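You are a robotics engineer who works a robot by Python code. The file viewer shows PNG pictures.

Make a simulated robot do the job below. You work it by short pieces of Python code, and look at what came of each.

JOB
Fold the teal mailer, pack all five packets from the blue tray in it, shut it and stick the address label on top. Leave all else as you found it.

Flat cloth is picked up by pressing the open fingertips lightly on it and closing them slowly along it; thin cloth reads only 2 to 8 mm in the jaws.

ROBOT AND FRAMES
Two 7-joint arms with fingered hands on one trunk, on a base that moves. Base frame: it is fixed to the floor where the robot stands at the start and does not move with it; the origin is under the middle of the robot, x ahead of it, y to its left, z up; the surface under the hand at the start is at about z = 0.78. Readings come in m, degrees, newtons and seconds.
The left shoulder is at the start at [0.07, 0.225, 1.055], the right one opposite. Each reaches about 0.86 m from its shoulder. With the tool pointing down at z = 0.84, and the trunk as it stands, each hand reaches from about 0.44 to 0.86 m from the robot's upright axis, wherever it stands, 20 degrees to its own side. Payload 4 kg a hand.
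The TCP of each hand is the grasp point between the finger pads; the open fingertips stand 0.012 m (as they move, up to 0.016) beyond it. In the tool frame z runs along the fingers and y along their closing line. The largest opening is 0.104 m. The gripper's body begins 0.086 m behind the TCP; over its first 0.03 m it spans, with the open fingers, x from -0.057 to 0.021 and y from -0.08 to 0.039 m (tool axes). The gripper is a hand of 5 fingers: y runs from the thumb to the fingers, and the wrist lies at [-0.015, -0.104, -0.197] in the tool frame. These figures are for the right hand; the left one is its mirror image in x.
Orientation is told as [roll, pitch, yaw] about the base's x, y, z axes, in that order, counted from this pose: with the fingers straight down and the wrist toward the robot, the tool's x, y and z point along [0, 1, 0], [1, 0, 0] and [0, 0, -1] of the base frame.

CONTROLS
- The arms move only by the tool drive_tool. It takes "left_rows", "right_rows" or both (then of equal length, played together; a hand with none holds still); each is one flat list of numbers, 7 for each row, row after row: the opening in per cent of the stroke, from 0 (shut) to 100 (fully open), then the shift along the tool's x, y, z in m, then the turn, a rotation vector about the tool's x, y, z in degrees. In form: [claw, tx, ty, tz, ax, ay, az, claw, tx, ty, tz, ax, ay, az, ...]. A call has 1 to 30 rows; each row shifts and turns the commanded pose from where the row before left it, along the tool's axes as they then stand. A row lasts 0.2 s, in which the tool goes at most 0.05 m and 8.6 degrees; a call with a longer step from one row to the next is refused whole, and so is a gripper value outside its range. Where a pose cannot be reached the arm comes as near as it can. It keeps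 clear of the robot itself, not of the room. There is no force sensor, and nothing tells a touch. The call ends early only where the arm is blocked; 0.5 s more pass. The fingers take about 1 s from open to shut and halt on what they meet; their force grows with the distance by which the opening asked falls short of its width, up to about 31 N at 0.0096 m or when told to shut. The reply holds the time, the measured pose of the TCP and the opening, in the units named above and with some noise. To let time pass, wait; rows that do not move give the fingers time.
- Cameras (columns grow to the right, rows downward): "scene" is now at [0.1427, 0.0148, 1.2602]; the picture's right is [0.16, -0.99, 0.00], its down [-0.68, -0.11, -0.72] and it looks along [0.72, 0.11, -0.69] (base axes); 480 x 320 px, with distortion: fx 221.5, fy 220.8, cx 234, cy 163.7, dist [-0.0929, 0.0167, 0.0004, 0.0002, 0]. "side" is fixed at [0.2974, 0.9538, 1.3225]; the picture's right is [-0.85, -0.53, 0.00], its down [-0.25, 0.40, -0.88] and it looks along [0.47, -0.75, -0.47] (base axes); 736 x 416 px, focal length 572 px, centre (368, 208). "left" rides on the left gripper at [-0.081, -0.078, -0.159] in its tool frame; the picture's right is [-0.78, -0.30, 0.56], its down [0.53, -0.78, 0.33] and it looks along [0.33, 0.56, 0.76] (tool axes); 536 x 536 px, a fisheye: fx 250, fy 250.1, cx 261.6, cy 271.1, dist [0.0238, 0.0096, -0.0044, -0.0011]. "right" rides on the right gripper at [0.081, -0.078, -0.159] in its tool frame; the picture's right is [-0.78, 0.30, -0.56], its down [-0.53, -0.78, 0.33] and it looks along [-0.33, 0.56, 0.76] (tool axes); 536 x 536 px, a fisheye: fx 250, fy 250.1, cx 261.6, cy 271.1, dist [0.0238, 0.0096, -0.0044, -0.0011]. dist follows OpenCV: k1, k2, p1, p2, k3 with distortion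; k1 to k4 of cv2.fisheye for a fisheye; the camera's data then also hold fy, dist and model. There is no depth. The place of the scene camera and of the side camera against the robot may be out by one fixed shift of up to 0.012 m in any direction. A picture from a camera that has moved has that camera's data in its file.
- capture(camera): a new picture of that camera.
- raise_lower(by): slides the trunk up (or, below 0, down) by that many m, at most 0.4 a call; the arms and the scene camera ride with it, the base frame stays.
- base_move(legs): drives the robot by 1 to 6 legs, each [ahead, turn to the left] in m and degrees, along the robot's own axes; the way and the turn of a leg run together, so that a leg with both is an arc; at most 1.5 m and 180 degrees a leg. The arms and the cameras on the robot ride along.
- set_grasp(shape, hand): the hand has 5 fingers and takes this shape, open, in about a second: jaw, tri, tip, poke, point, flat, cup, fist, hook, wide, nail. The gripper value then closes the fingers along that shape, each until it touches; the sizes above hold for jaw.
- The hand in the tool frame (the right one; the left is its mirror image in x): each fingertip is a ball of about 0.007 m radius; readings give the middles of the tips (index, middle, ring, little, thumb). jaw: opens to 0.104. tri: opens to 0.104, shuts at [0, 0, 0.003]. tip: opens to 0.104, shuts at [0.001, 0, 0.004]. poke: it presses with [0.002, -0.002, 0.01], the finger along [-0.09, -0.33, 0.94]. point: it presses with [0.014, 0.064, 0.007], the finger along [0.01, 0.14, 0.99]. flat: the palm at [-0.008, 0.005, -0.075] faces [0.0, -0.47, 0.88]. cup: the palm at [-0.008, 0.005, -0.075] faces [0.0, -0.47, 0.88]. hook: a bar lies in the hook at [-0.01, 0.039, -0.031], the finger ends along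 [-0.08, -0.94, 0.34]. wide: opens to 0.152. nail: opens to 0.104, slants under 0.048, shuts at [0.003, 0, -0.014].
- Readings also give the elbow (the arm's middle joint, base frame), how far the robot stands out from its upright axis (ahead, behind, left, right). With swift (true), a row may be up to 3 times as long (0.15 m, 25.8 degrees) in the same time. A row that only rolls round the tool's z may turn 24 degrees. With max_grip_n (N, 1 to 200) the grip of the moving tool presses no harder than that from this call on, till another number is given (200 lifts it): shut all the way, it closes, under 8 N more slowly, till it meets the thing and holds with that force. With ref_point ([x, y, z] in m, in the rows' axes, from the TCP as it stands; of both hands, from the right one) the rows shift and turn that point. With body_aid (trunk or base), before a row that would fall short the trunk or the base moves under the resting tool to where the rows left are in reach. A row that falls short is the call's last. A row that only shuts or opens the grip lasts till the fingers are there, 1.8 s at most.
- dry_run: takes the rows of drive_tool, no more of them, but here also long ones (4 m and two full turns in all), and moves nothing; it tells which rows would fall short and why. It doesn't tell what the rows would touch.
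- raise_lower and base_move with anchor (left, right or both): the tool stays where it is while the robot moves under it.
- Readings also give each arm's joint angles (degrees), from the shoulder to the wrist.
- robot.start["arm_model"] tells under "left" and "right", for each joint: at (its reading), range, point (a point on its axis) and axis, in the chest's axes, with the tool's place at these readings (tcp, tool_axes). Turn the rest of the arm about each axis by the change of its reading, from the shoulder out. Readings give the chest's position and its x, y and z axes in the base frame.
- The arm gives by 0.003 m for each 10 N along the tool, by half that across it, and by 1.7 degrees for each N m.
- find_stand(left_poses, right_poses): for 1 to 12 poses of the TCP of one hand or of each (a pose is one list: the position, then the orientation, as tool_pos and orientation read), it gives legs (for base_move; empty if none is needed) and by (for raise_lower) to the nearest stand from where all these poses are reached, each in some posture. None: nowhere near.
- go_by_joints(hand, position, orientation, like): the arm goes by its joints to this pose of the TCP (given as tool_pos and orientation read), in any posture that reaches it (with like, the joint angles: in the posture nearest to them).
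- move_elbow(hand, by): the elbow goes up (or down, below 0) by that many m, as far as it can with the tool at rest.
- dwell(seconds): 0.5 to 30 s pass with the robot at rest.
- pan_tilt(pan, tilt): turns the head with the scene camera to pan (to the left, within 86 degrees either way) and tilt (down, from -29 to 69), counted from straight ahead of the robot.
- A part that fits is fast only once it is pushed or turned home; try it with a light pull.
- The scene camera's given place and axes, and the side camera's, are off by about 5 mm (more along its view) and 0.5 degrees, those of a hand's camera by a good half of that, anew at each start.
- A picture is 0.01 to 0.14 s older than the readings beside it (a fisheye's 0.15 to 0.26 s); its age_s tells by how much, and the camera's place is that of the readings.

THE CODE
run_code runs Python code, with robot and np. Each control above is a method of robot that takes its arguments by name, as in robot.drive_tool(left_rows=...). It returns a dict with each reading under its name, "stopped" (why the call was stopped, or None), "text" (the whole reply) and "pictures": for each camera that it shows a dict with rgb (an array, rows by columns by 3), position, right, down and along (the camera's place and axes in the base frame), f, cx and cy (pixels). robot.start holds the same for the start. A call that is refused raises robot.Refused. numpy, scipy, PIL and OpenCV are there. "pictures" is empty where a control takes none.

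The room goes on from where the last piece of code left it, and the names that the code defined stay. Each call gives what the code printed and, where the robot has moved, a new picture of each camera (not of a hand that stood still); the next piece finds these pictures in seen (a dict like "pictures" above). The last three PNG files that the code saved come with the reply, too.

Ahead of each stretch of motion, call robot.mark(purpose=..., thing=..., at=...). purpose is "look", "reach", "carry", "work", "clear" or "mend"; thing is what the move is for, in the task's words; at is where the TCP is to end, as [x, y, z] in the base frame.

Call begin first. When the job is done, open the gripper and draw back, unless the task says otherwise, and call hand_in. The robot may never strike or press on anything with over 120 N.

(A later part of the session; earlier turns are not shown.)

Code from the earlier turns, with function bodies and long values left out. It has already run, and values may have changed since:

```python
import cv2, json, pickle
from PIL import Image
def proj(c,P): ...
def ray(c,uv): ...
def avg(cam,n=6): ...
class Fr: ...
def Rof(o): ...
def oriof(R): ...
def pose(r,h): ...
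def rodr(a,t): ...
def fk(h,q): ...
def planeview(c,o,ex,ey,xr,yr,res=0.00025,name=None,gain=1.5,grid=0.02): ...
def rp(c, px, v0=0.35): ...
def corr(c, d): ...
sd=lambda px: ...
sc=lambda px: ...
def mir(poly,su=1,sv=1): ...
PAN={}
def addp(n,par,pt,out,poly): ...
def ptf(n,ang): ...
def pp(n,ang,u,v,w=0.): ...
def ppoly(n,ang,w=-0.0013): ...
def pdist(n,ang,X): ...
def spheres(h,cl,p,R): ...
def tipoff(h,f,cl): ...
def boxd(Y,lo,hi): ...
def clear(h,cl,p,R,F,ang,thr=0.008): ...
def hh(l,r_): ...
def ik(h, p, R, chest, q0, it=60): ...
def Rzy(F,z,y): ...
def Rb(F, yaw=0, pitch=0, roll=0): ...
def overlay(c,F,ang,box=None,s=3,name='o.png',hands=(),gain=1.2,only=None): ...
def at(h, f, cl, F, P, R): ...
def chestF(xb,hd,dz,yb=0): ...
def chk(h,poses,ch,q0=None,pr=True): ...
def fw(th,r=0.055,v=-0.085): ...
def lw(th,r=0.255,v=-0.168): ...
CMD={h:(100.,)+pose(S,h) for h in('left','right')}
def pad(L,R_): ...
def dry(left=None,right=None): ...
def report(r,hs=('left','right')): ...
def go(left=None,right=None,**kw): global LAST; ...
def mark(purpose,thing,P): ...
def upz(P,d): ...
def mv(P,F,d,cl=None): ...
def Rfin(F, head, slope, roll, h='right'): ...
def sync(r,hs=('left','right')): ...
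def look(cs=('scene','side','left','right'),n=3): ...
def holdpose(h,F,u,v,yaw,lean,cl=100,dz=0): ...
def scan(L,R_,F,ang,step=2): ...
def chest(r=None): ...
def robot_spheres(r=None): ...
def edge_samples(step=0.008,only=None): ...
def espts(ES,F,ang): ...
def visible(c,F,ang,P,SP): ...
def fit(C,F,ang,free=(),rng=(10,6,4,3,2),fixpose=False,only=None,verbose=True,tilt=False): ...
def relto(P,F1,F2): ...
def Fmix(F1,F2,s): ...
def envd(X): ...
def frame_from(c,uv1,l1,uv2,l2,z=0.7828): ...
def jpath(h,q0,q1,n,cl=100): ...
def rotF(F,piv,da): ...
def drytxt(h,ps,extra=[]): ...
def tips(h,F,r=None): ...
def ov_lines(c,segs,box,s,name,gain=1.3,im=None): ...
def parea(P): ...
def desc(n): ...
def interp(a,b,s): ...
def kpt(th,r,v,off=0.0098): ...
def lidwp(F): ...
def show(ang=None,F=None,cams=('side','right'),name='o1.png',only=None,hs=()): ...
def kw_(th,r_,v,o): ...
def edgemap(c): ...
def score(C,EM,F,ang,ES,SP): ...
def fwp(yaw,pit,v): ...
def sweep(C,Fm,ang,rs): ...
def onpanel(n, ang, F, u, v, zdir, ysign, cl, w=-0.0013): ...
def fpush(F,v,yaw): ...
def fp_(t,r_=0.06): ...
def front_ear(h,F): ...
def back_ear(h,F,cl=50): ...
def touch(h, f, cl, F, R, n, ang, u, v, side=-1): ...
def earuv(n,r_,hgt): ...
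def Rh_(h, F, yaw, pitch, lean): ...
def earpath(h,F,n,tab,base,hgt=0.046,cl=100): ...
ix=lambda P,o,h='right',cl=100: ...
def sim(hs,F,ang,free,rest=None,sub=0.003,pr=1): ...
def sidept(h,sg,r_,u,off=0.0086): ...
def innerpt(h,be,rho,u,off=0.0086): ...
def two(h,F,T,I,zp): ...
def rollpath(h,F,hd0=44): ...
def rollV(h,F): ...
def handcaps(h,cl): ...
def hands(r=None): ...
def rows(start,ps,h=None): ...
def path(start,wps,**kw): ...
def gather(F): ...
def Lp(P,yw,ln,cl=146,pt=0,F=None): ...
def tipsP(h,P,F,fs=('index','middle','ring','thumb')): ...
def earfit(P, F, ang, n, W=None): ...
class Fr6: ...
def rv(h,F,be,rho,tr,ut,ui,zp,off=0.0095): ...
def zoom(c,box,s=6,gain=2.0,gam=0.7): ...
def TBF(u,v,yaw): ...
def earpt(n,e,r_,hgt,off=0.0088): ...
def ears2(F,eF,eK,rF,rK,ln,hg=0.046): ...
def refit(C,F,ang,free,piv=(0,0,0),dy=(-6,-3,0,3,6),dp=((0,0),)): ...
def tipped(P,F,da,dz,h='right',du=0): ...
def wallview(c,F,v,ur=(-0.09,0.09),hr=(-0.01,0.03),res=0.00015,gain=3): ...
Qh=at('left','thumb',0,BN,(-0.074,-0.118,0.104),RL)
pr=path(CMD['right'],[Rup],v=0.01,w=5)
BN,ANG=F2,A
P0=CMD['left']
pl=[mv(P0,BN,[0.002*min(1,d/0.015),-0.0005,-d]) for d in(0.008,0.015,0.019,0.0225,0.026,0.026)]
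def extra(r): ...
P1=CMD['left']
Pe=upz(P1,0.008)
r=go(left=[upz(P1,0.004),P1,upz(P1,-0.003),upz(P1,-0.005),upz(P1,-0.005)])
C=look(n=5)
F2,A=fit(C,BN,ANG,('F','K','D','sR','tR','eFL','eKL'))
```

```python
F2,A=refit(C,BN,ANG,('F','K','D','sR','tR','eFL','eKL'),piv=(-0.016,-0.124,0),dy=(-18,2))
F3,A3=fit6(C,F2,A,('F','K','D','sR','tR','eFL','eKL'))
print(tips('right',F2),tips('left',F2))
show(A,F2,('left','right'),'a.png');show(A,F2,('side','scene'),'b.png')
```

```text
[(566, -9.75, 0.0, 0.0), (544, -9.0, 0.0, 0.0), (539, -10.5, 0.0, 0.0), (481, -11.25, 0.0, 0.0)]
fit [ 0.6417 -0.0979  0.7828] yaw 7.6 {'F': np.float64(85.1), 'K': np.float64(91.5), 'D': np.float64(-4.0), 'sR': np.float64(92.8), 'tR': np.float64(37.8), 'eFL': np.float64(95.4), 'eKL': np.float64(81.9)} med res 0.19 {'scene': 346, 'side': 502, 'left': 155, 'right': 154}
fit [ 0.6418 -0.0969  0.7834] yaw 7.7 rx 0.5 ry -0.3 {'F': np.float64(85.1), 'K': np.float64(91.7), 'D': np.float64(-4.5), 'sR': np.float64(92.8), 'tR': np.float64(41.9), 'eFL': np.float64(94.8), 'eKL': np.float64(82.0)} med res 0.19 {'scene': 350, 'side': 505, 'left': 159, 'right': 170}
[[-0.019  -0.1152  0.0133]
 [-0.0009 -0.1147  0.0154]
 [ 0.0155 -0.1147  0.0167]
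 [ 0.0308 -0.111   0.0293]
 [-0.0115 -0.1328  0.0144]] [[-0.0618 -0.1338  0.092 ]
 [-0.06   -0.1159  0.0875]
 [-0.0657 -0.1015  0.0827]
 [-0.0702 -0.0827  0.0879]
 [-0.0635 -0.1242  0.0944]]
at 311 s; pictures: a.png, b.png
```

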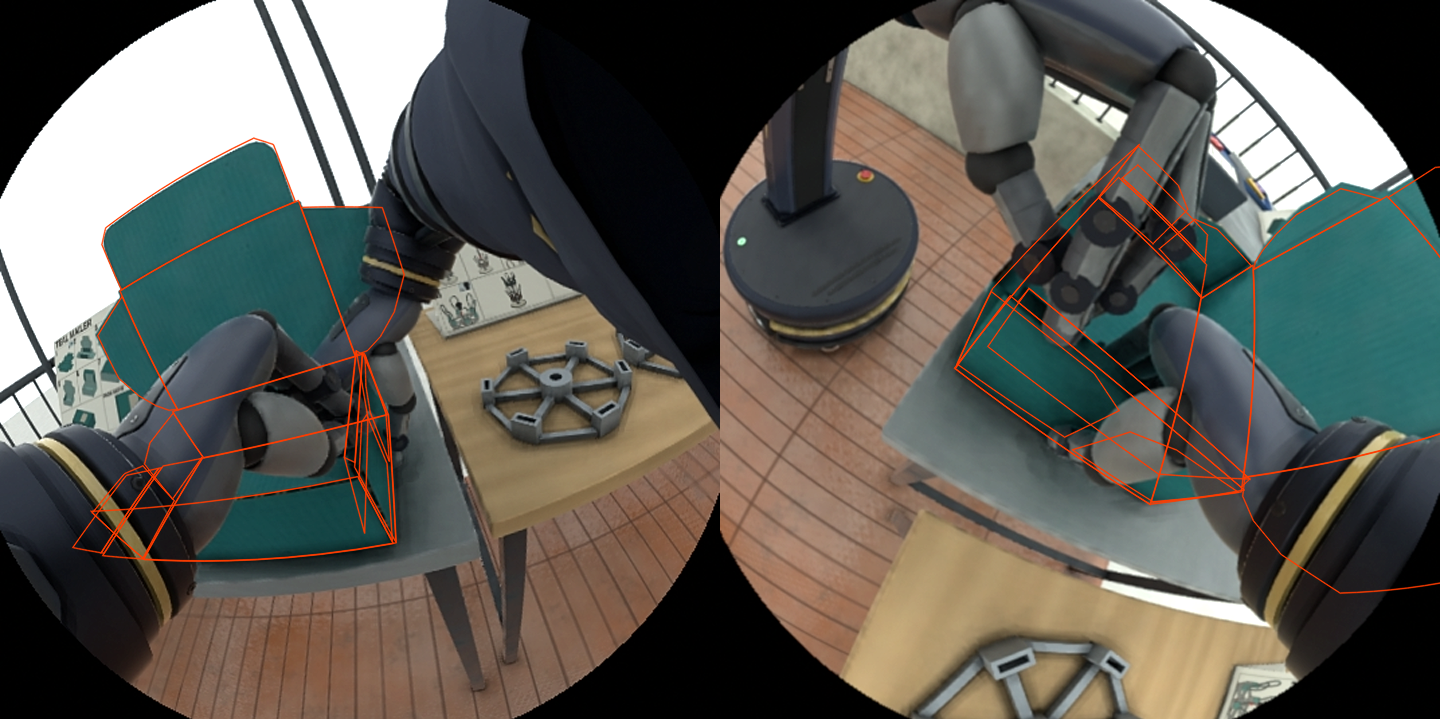

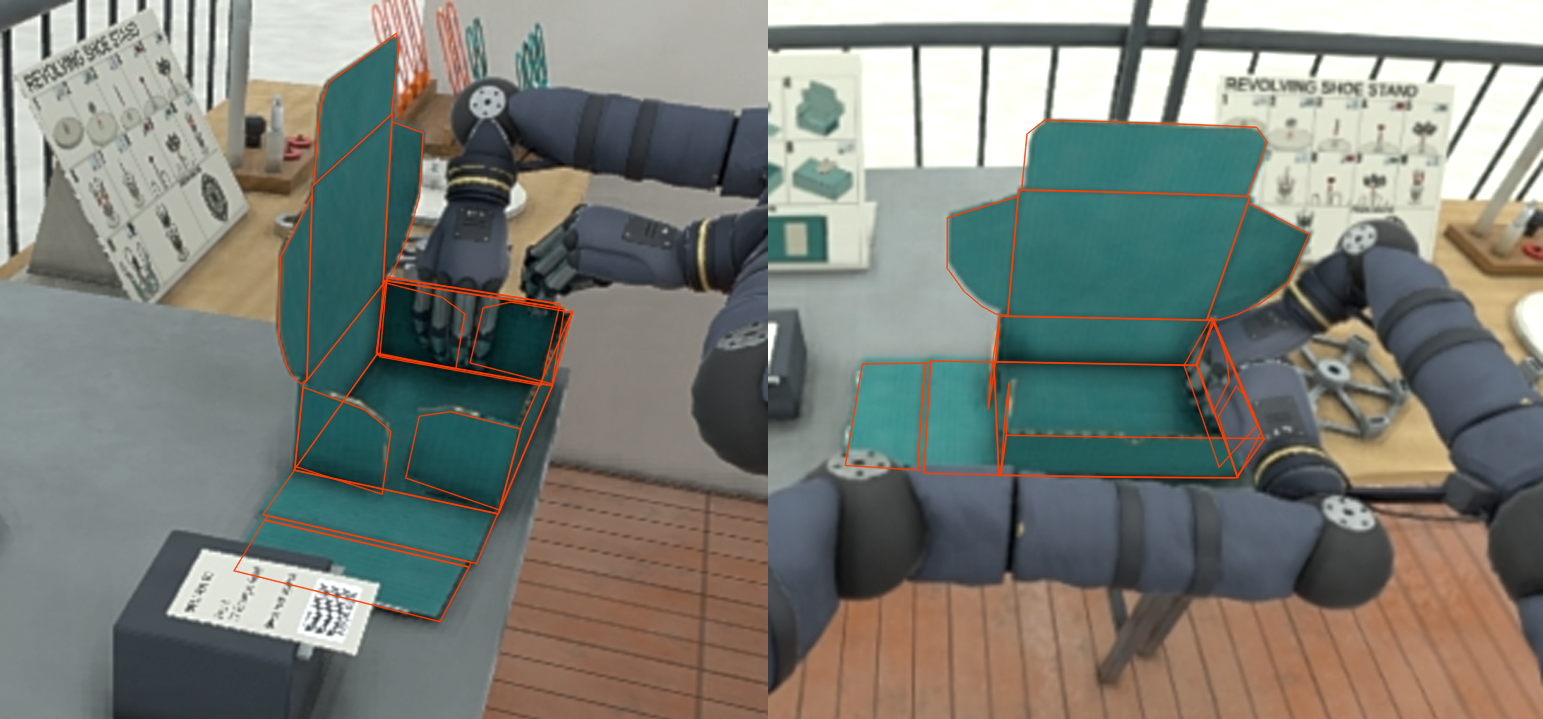

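```python
BN,ANG=F2,dict(A,tR=50,iR=128)
P1=CMD['left'];P2=CMD['right']
mark('work','right inner wall: check that it holds',P2)
r=go(left=[upz(P1,0.007),upz(P1,0.014),upz(P1,0.022),upz(P1,0.024),upz(P1,0.024)],right=[P2,P2,(12,)+P2[1:],(22,)+P2[1:],(26,)+P2[1:]]);extra(r)
C=look(n=5);F2,A=fit(C,BN,ANG,('F','K','D','sR','tR','iR','eFL','eKL'));print(tips('right',F2),tips('left',F2))
Image.fromarray(np.hstack([zoom(C['right'],(160,190,310,330),6,2.5),zoom(C['side'],(470,110,570,194),10,2.0)])).save('b.png')
```

```text
t 314.1 rows 5
left pos [ 0.5944 -0.2333  0.8887] err mm [ 1.  -0.9  2.2] rot 0.1 w 0.0 q [ 62. -18. -87.  72. -12. -90. 107.] elb [0.3697, 0.102, 0.9739]
right pos [ 0.6479 -0.2229  0.8012] err mm [ 0.7 -0.6  0. ] rot 0.2 w 0.0313 q [ 66.  24. -47.  41.  88. -97. -93.] elb [0.3851, -0.3449, 1.0022]
[]
fit [ 0.6416 -0.1014  0.7828] yaw 8.6 {'F': np.float64(85.5), 'K': np.float64(90.5), 'D': np.float64(-3.8), 'sR': np.float64(98.4), 'tR': np.float64(16.4), 'iR': np.float64(150.5), 'eFL': np.float64(96.4), 'eKL': np.float64(83.3)} med res 0.19 {'scene': 330, 'side': 501, 'left': 189, 'right': 193}
[[-0.02   -0.0993  0.0158]
 [-0.0028 -0.0984  0.0139]
 [ 0.0131 -0.098   0.0161]
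 [ 0.0287 -0.0946  0.0289]
 [-0.0104 -0.1433  0.0156]] [[-0.0643 -0.1301  0.1061]
 [-0.0605 -0.112   0.1008]
 [-0.0625 -0.0972  0.0974]
 [-0.0671 -0.0783  0.1042]
 [-0.0636 -0.1207  0.1084]]
at 315 s; pictures: scene, right, left, side, b.png
```

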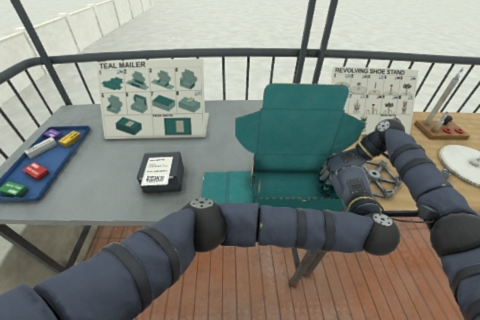

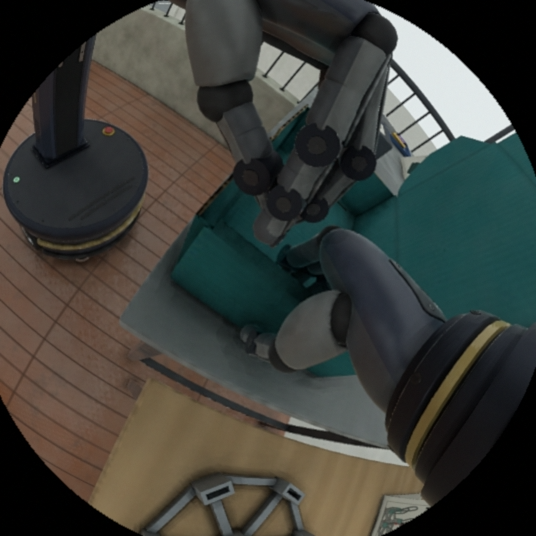

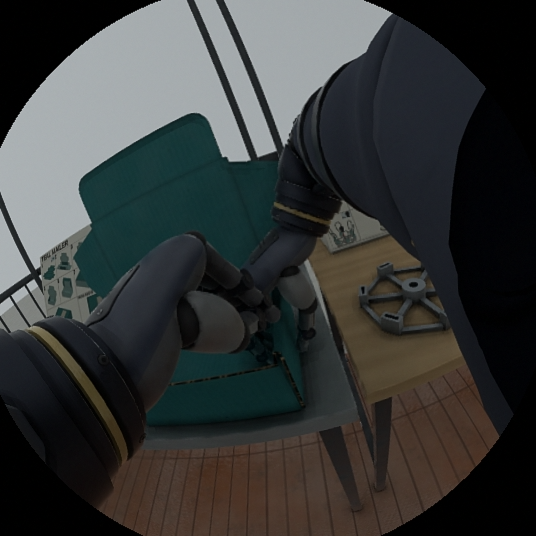

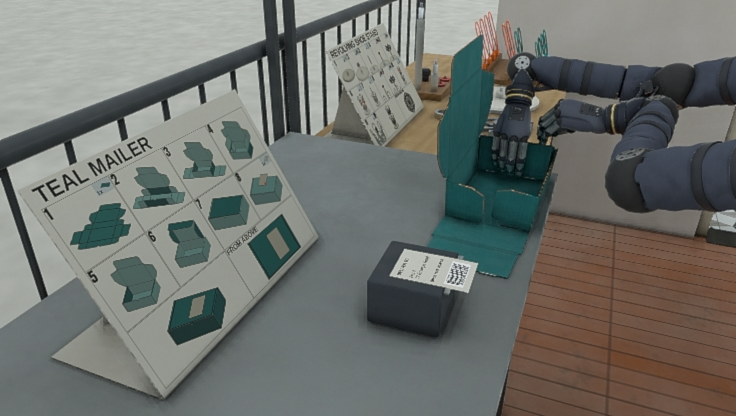

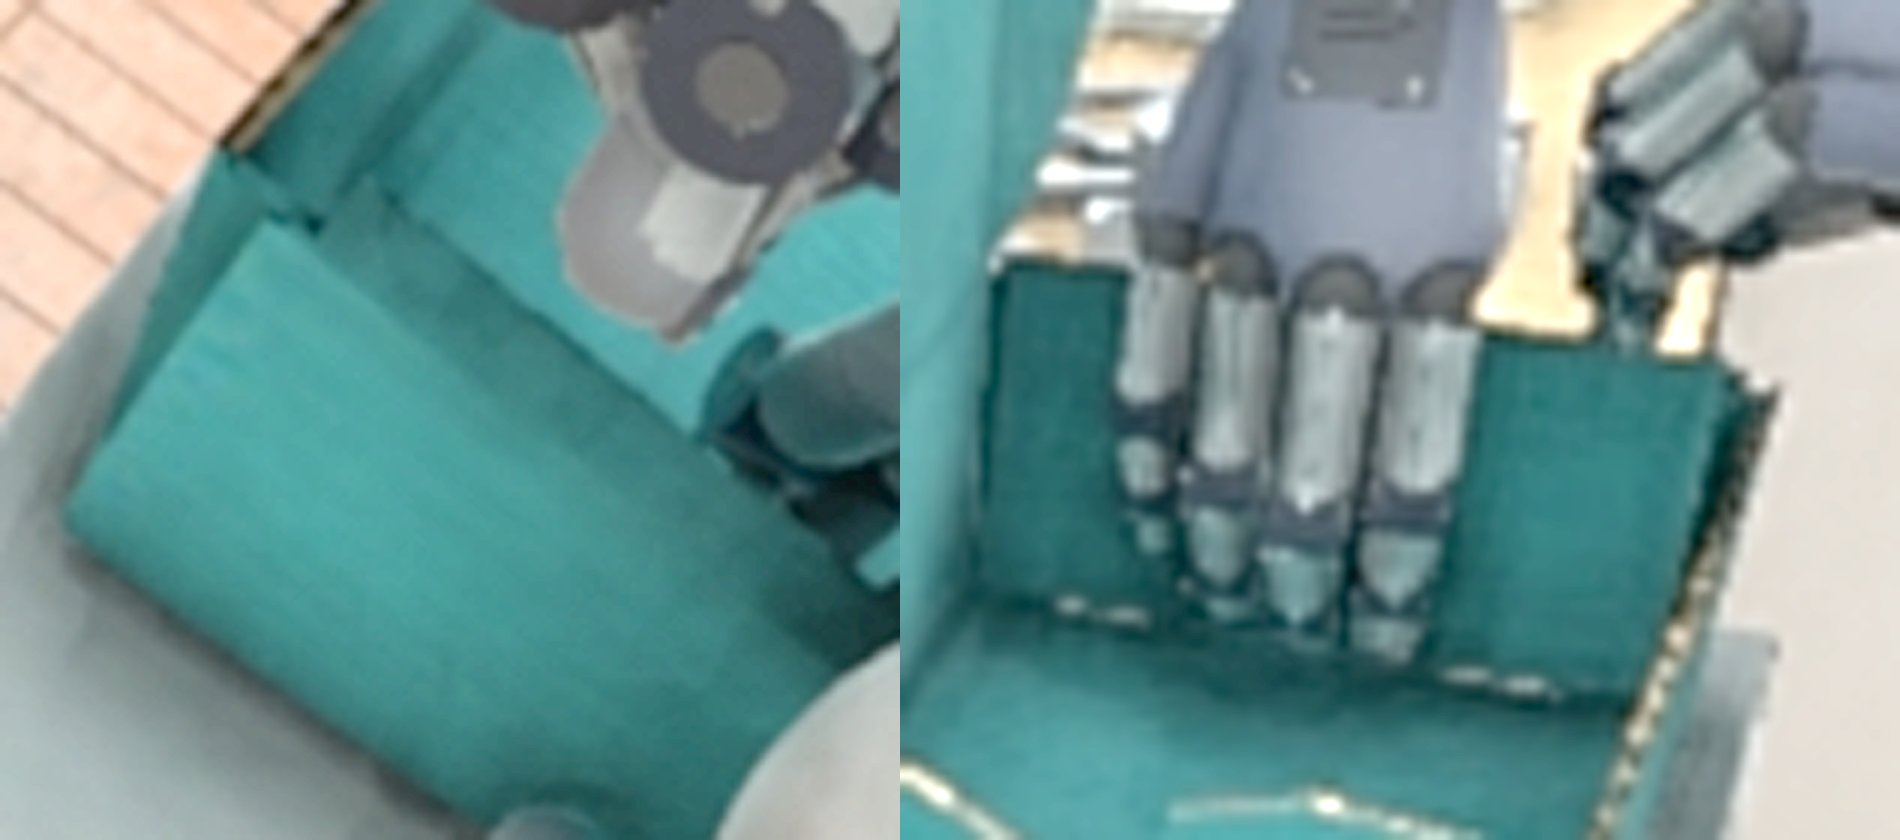

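```python
C=look(n=10)
F2,A=fit(C,F2,dict(A,sR=95,tR=35,iR=133),('F','K','D','sR','tR','iR','eFL','eKL'))
b1=(250,325,320,415);b2=(175,200,245,290)
Image.fromarray(np.hstack([zoom(C['left'],b1,10,3.5),zoom(C['right'],b2,10,2.5)])).save('a.png')
Image.fromarray(np.hstack([overlay(C['left'],F2,A,b1,10,None,gain=4,only=('sR','tR','iR','F','eFR')),overlay(C['right'],F2,A,b2,10,None,gain=3,only=('sR','tR','iR','F','eFR'))])).save('b.png')
print(F2.l(C['left']['position']),F2.l(C['right']['position']))
```

```text
fit [ 0.6417 -0.1015  0.7828] yaw 8.7 {'F': np.float64(85.5), 'K': np.float64(90.5), 'D': np.float64(-3.9), 'sR': np.float64(98.4), 'tR': np.float64(-39.1), 'iR': np.float64(191.5), 'eFL': np.float64(96.3), 'eKL': np.float64(83.6)} med res 0.21 {'scene': 334, 'side': 503, 'left': 189, 'right': 200}
[-0.2247 -0.1633  0.2133] [-0.081  -0.2052  0.1814]
at 315 s; pictures: a.png, b.png
```

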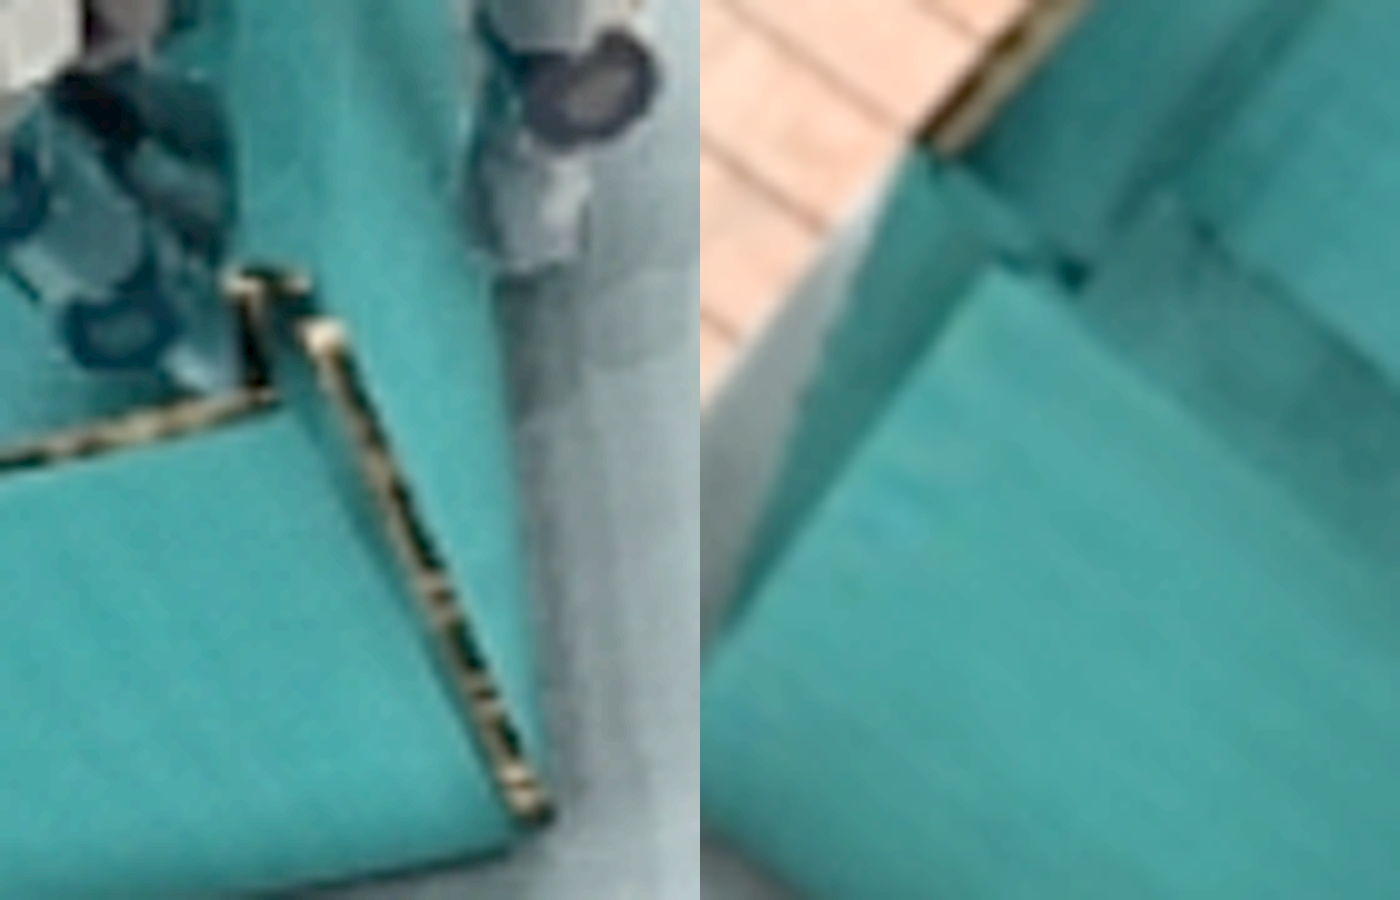

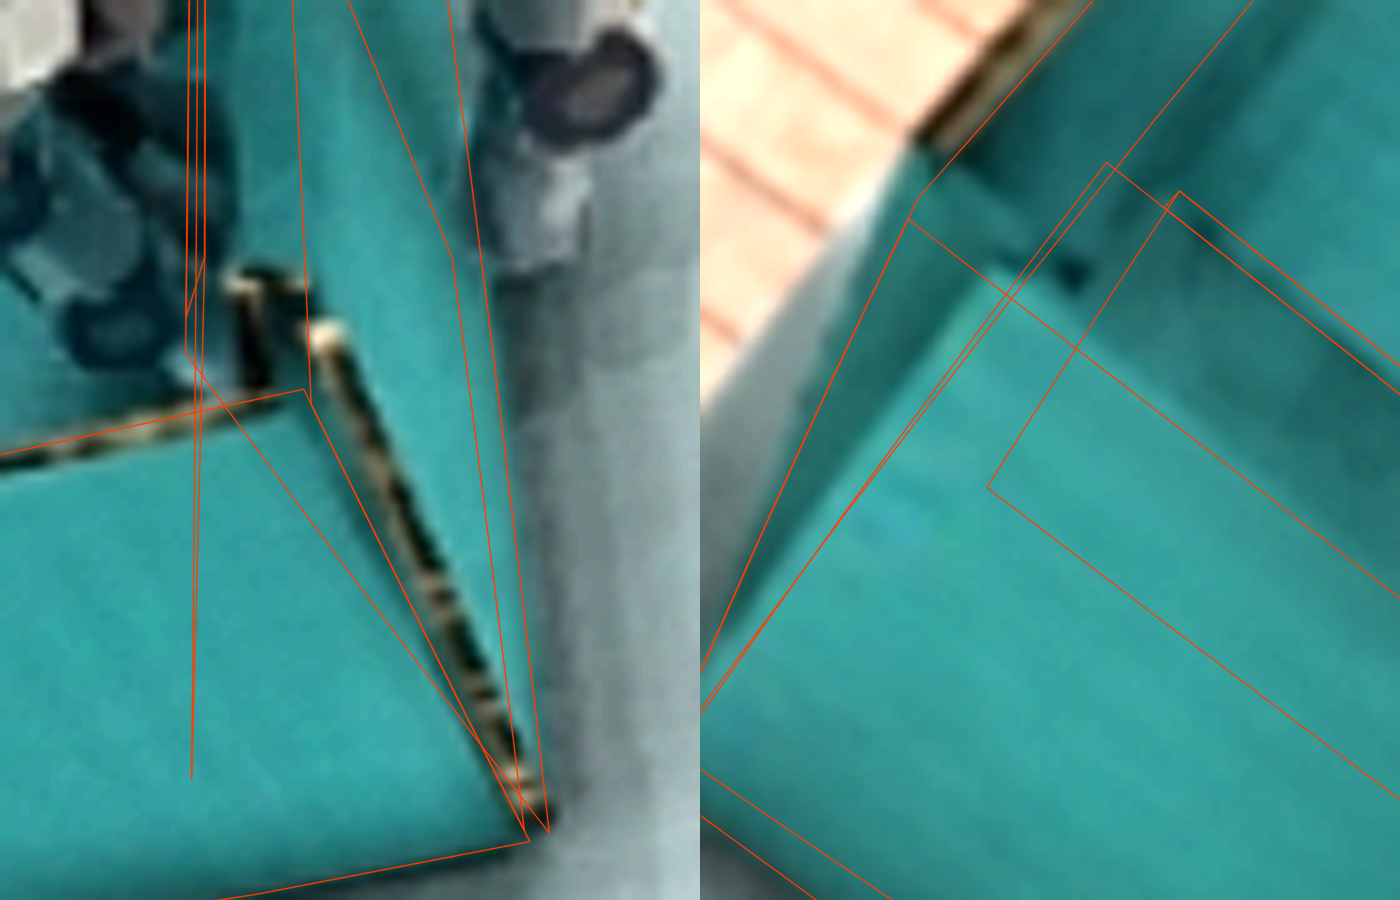

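```python
def onplane(c,F,uv,ax,val):
    o=F.l(c['position']);d=ray(c,np.array(uv,float)).reshape(-1,3)[0]@F.R
    return o+d*(val-o[ax])/d[ax]
F2,A=fit(C,F2,dict(A,sR=91,tR=50,iR=118),('F','K','D','eFL','eKL'),only=[n for n in PAN if n not in('sR','tR','iR','eFR','eKR')])
zz=lambda p,b,s:((p[0]+0.5)/s-0.5+b[0],(p[1]+0.5)/s-0.5+b[1])
for n,p,u in(('side foot',(532,812),-0.0835),('side top',(322,330),-0.0835),('strip outer',(300,295),-0.079),('strip outer top',(305,272),-0.079),('ridge',(240,285),-0.079),('ridge top',(235,265),-0.079),('inner',(258,385),-0.078),('F top end',(280,398),-0.0895)):
    print(n,onplane(C['left'],F2,zz(p,b1,10),0,u).round(4))
```

```text
fit [ 0.642  -0.1014  0.7828] yaw 8.8 {'F': np.float64(85.3), 'K': np.float64(90.8), 'D': np.float64(-4.2), 'eFL': np.float64(96.3), 'eKL': np.float64(83.5)} med res 0.20 {'scene': 330, 'side': 441, 'left': 156, 'right': 162}
side foot [-0.0835 -0.1267  0.0029]
side top [-0.0835 -0.1269  0.0752]
strip outer [-0.079  -0.1253  0.0753]
strip outer top [-0.079  -0.1264  0.0776]
ridge [-0.079  -0.1211  0.0779]
ridge top [-0.079  -0.1214  0.0802]
inner [-0.078  -0.1186  0.0653]
F top end [-0.0895 -0.1232  0.0749]
at 315 s; pictures: none, as the robot has not moved
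```

```python
BN=F2;ANG=dict(A,sR=90.5,tR=60,iR=106)
tl=tips('left',BN);print(tl[1])
d=np.array([-0.060,-0.1208,0])-tl[1]*[1,1,0]
P1=mv(CMD['left'],BN,d)
pl=[interp(CMD['left'],upz(P1,-0.004),0.6),upz(P1,-0.006),upz(P1,-0.011),upz(P1,-0.0145),upz(P1,-0.017),upz(P1,-0.017)]
mark('work','right inner wall: press its top down',pl[-1])
r=go(left=pl)
def prof(C,F,b1=(250,320,320,410),name='a.png'):
    Image.fromarray(np.hstack([zoom(C['left'],b1,10,3.5),zoom(C['side'],(470,110,570,200),10,2.0)])).save(name)
NOR=[n for n in PAN if n not in('sR','tR','iR','eFR','eKR')]
C=look(n=8);F2,A=fit(C,BN,ANG,('F','K','D','eFL','eKL'),only=NOR);print(tips('right',F2),tips('left',F2));prof(C,F2)
```

```text
[-0.0612 -0.1118  0.1008]
t 316.9 rows 6
left pos [ 0.5983 -0.2411  0.8748] err mm [ 2.3 -0.   5.3] rot 0.1 w 0.0 q [ 71. -20. -98.  69.   0. -88. 118.] elb [0.3822, 0.0937, 1.0081]
right pos [ 0.6477 -0.2233  0.8011] err mm [ 0.5 -1.  -0.1] rot 0.3 w 0.0256 q [ 66.  24. -47.  41.  88. -97. -93.] elb [0.3833, -0.3475, 0.9993]
fit [ 0.64   -0.1058  0.7828] yaw 10.1 {'F': np.float64(85.2), 'K': np.float64(89.8), 'D': np.float64(-4.2), 'eFL': np.float64(96.7), 'eKL': np.float64(81.1)} med res 0.20 {'scene': 257, 'side': 437, 'left': 122, 'right': 153}
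[[-0.0201 -0.0984  0.0132]
 [-0.0038 -0.0985  0.0134]
 [ 0.0132 -0.1004  0.0167]
 [ 0.0282 -0.0979  0.0294]
 [-0.0118 -0.138   0.0145]] [[-0.0643 -0.1343  0.0921]
 [-0.0585 -0.1188  0.0873]
 [-0.0601 -0.0999  0.0835]
 [-0.0627 -0.0811  0.0909]
 [-0.059  -0.1258  0.099 ]]
at 317 s; pictures: scene, left, side, a.png
```

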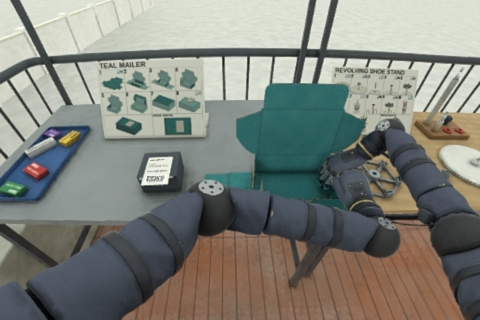

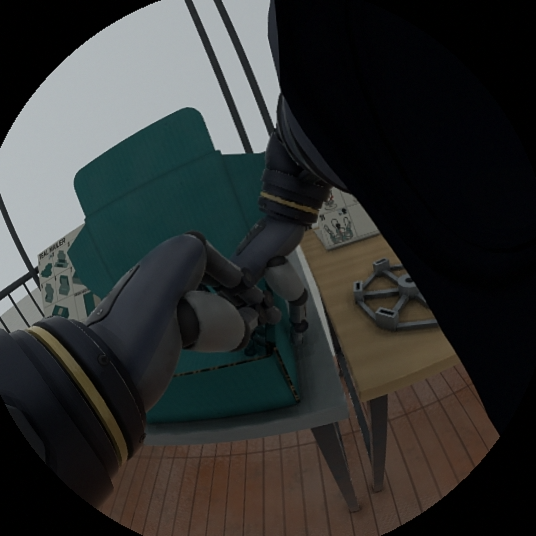

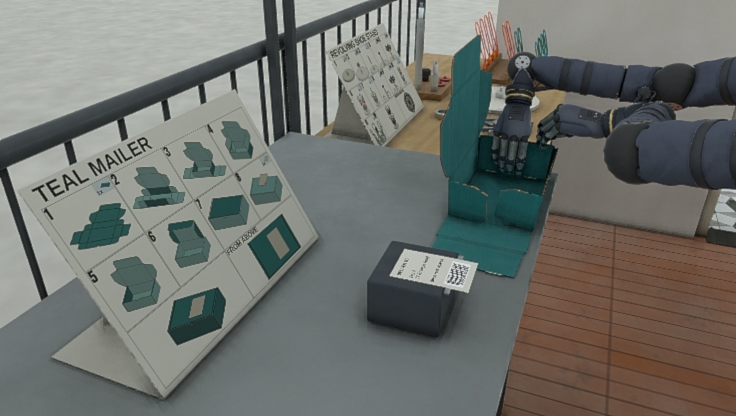

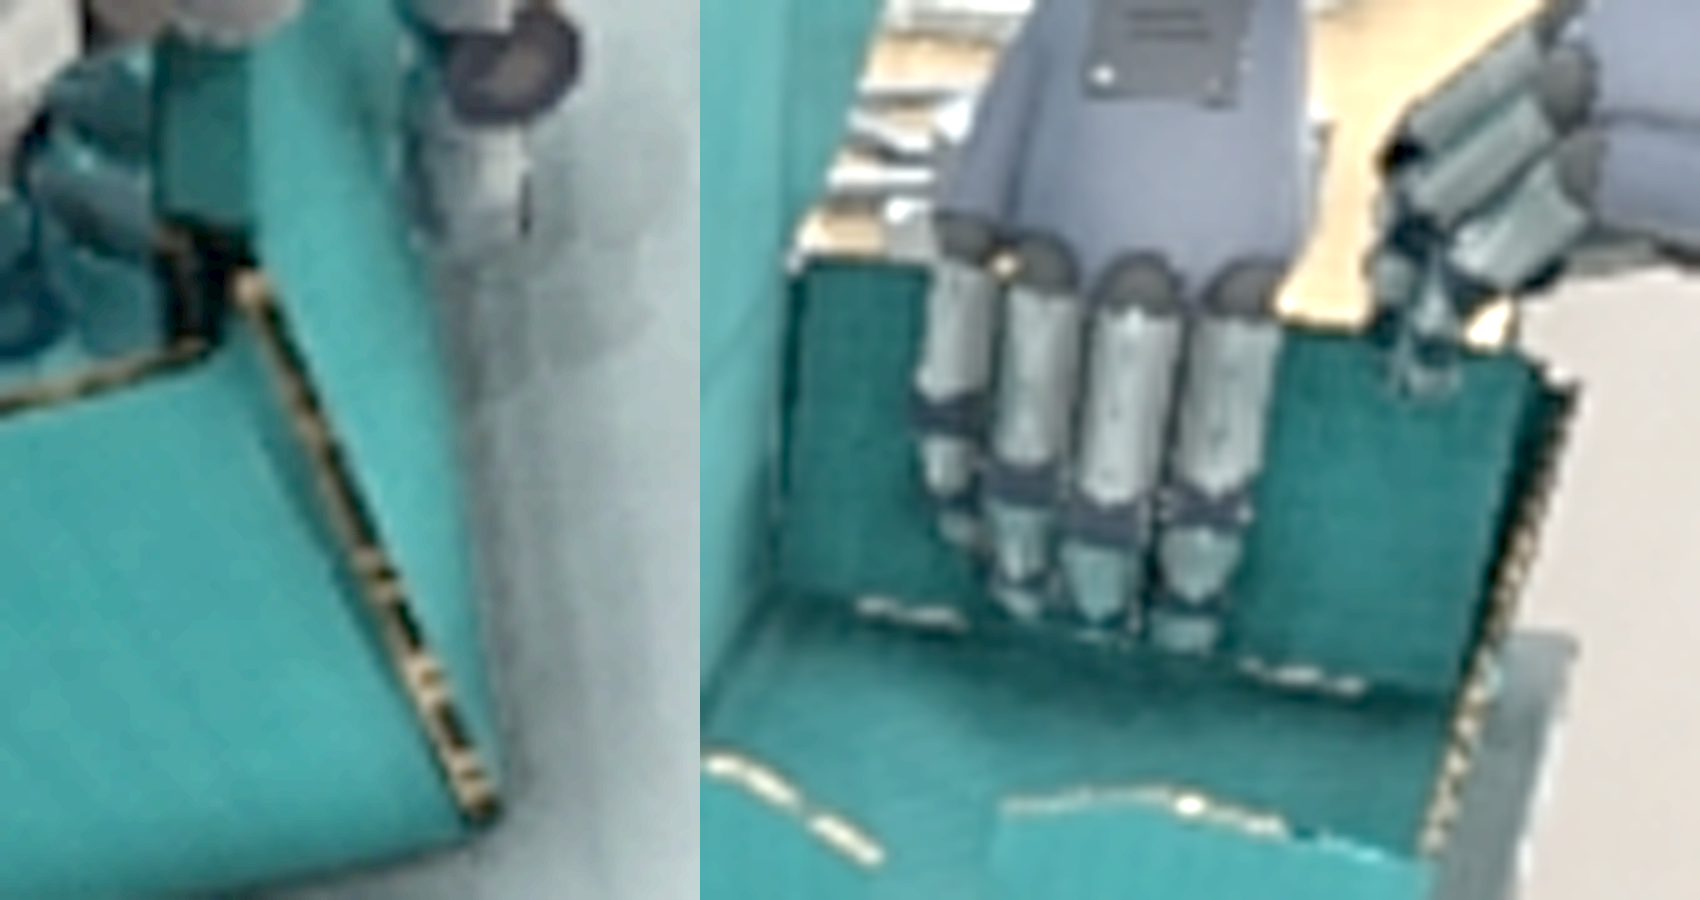

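```python
b1=(250,320,320,410)
for n,p,u in(('side foot',(480,805),-0.0835),('side top',(248,282),-0.0835),('strip outer',(235,255),-0.079),('strip outer top',(252,228),-0.079),('ridge',(172,240),-0.079),('ridge top',(162,212),-0.079),('inner',(185,330),-0.078),('F top end',(212,345),-0.0895)):
    print(n,onplane(C['left'],F2,zz(p,b1,10),0,u).round(4))
def endview(c,F,u,vr=(-0.14,-0.10),hr=(0.055,0.095),res=0.00005,gain=4):
    V_,H=np.meshgrid(np.arange(vr[1],vr[0],-res),np.arange(hr[1],hr[0],-res))
    uv=proj(c,F.w(np.stack([np.full_like(V_,u),V_,H],-1))).astype(np.float32)
    im=np.clip(255*(np.clip(cv2.remap(c['rgb'],uv[...,0],uv[...,1],cv2.INTER_CUBIC).astype(float)*gain,0,255)/255)**0.7,0,255).astype(np.uint8)
    for h_ in np.arange(0.06,0.095,0.005): im[int(round((hr[1]-h_)/res)),::20]=(255,0,0)
    for v in np.arange(vr[0]+0.005,vr[1]-0.001,0.005): im[::20,int(round((vr[1]-v)/res))]=(255,0,0)
    return im
Image.fromarray(endview(C['left'],F2,-0.079)).save('a.png')
Image.fromarray(np.vstack([wallview(C['side'],F2,-0.105,gain=2.2),wallview(C['scene'],F2,-0.105,gain=2.2)])).save('b.png')
```

```text
side foot [-0.0835 -0.1286  0.0019]
side top [-0.0835 -0.129   0.0743]
strip outer [-0.079  -0.1278  0.0734]
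strip outer top [-0.079  -0.1299  0.0756]
ridge [-0.079  -0.1237  0.0765]
ridge top [-0.079  -0.1239  0.0795]
inner [-0.078  -0.1213  0.0662]
F top end [-0.0895 -0.126   0.0744]
at 317 s; pictures: a.png, b.png
```

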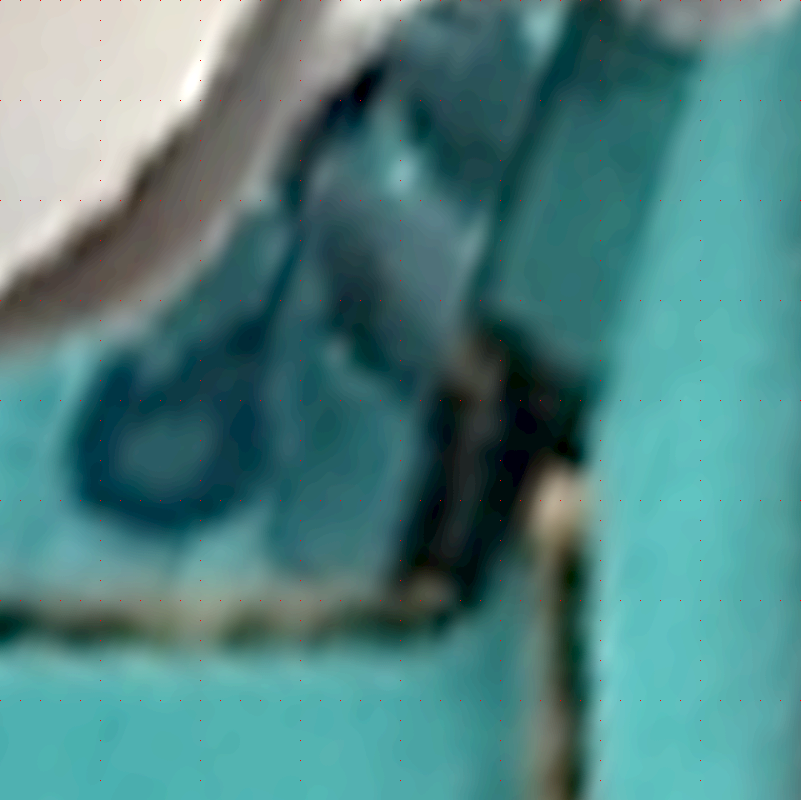

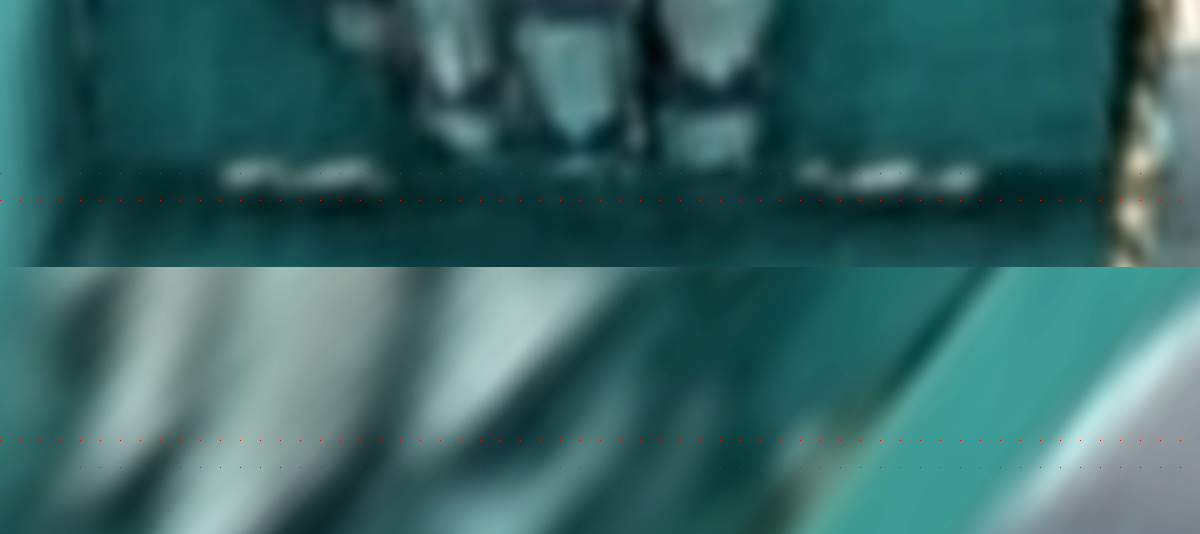

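```python
BN=F2;ANG=dict(ANG,**{k:A[k] for k in('F','K','D','eFL','eKL')})
Cprev=C
P2=CMD['right']
pr=[mv(P2,BN,[0,-0.002,0],cl=19),mv(P2,BN,[0,-0.004,0],cl=13),mv(P2,BN,[0,-0.006,0],cl=7),mv(P2,BN,[0,-0.0065,0],cl=0),mv(P2,BN,[0,-0.0065,0],cl=0)]
mark('work','right inner wall: press out against the ears',pr[-1])
r=go(right=pr,max_grip_n=18);extra(r)
C=look(n=8);F2,A=fit(C,BN,ANG,('F','K','D','eFL','eKL'),only=NOR);print(tips('right',F2),tips('left',F2));prof(C,F2)
Image.fromarray(np.hstack([endview(Cprev['left'],BN,-0.079),endview(C['left'],F2,-0.079)])).save('b.png')
```

```text
t 318.6 rows 5
left pos [ 0.5981 -0.2415  0.8745] err mm [ 2.1 -0.4  5. ] rot 0.1 w 0.0 q [ 71. -20. -98.  69.   0. -89. 118.] elb [0.3822, 0.0937, 1.0081]
right pos [ 0.6495 -0.2311  0.8026] err mm [ 1.2 -2.4  1.4] rot 0.4 w 0.0121 q [ 66.  24. -47.  39.  88. -97. -94.] elb [0.3835, -0.3408, 1.0016]
[]
fit [ 0.631  -0.1075  0.7828] yaw 13.5 {'F': np.float64(91.9), 'K': np.float64(87.9), 'D': np.float64(-1.0), 'eFL': np.float64(85.3), 'eKL': np.float64(77.7)} med res 0.23 {'scene': 245, 'side': 339, 'left': 87, 'right': 95}
[[-0.0165 -0.1151  0.0174]
 [ 0.0005 -0.1134  0.016 ]
 [ 0.0162 -0.1124  0.0187]
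 [ 0.0317 -0.1121  0.0309]
 [-0.0111 -0.1335  0.0188]] [[-0.0635 -0.131   0.0917]
 [-0.0586 -0.115   0.0884]
 [-0.0572 -0.0969  0.0833]
 [-0.0586 -0.0779  0.0907]
 [-0.0582 -0.1217  0.0993]]
at 319 s; pictures: scene, right, side, a.png, b.png
```

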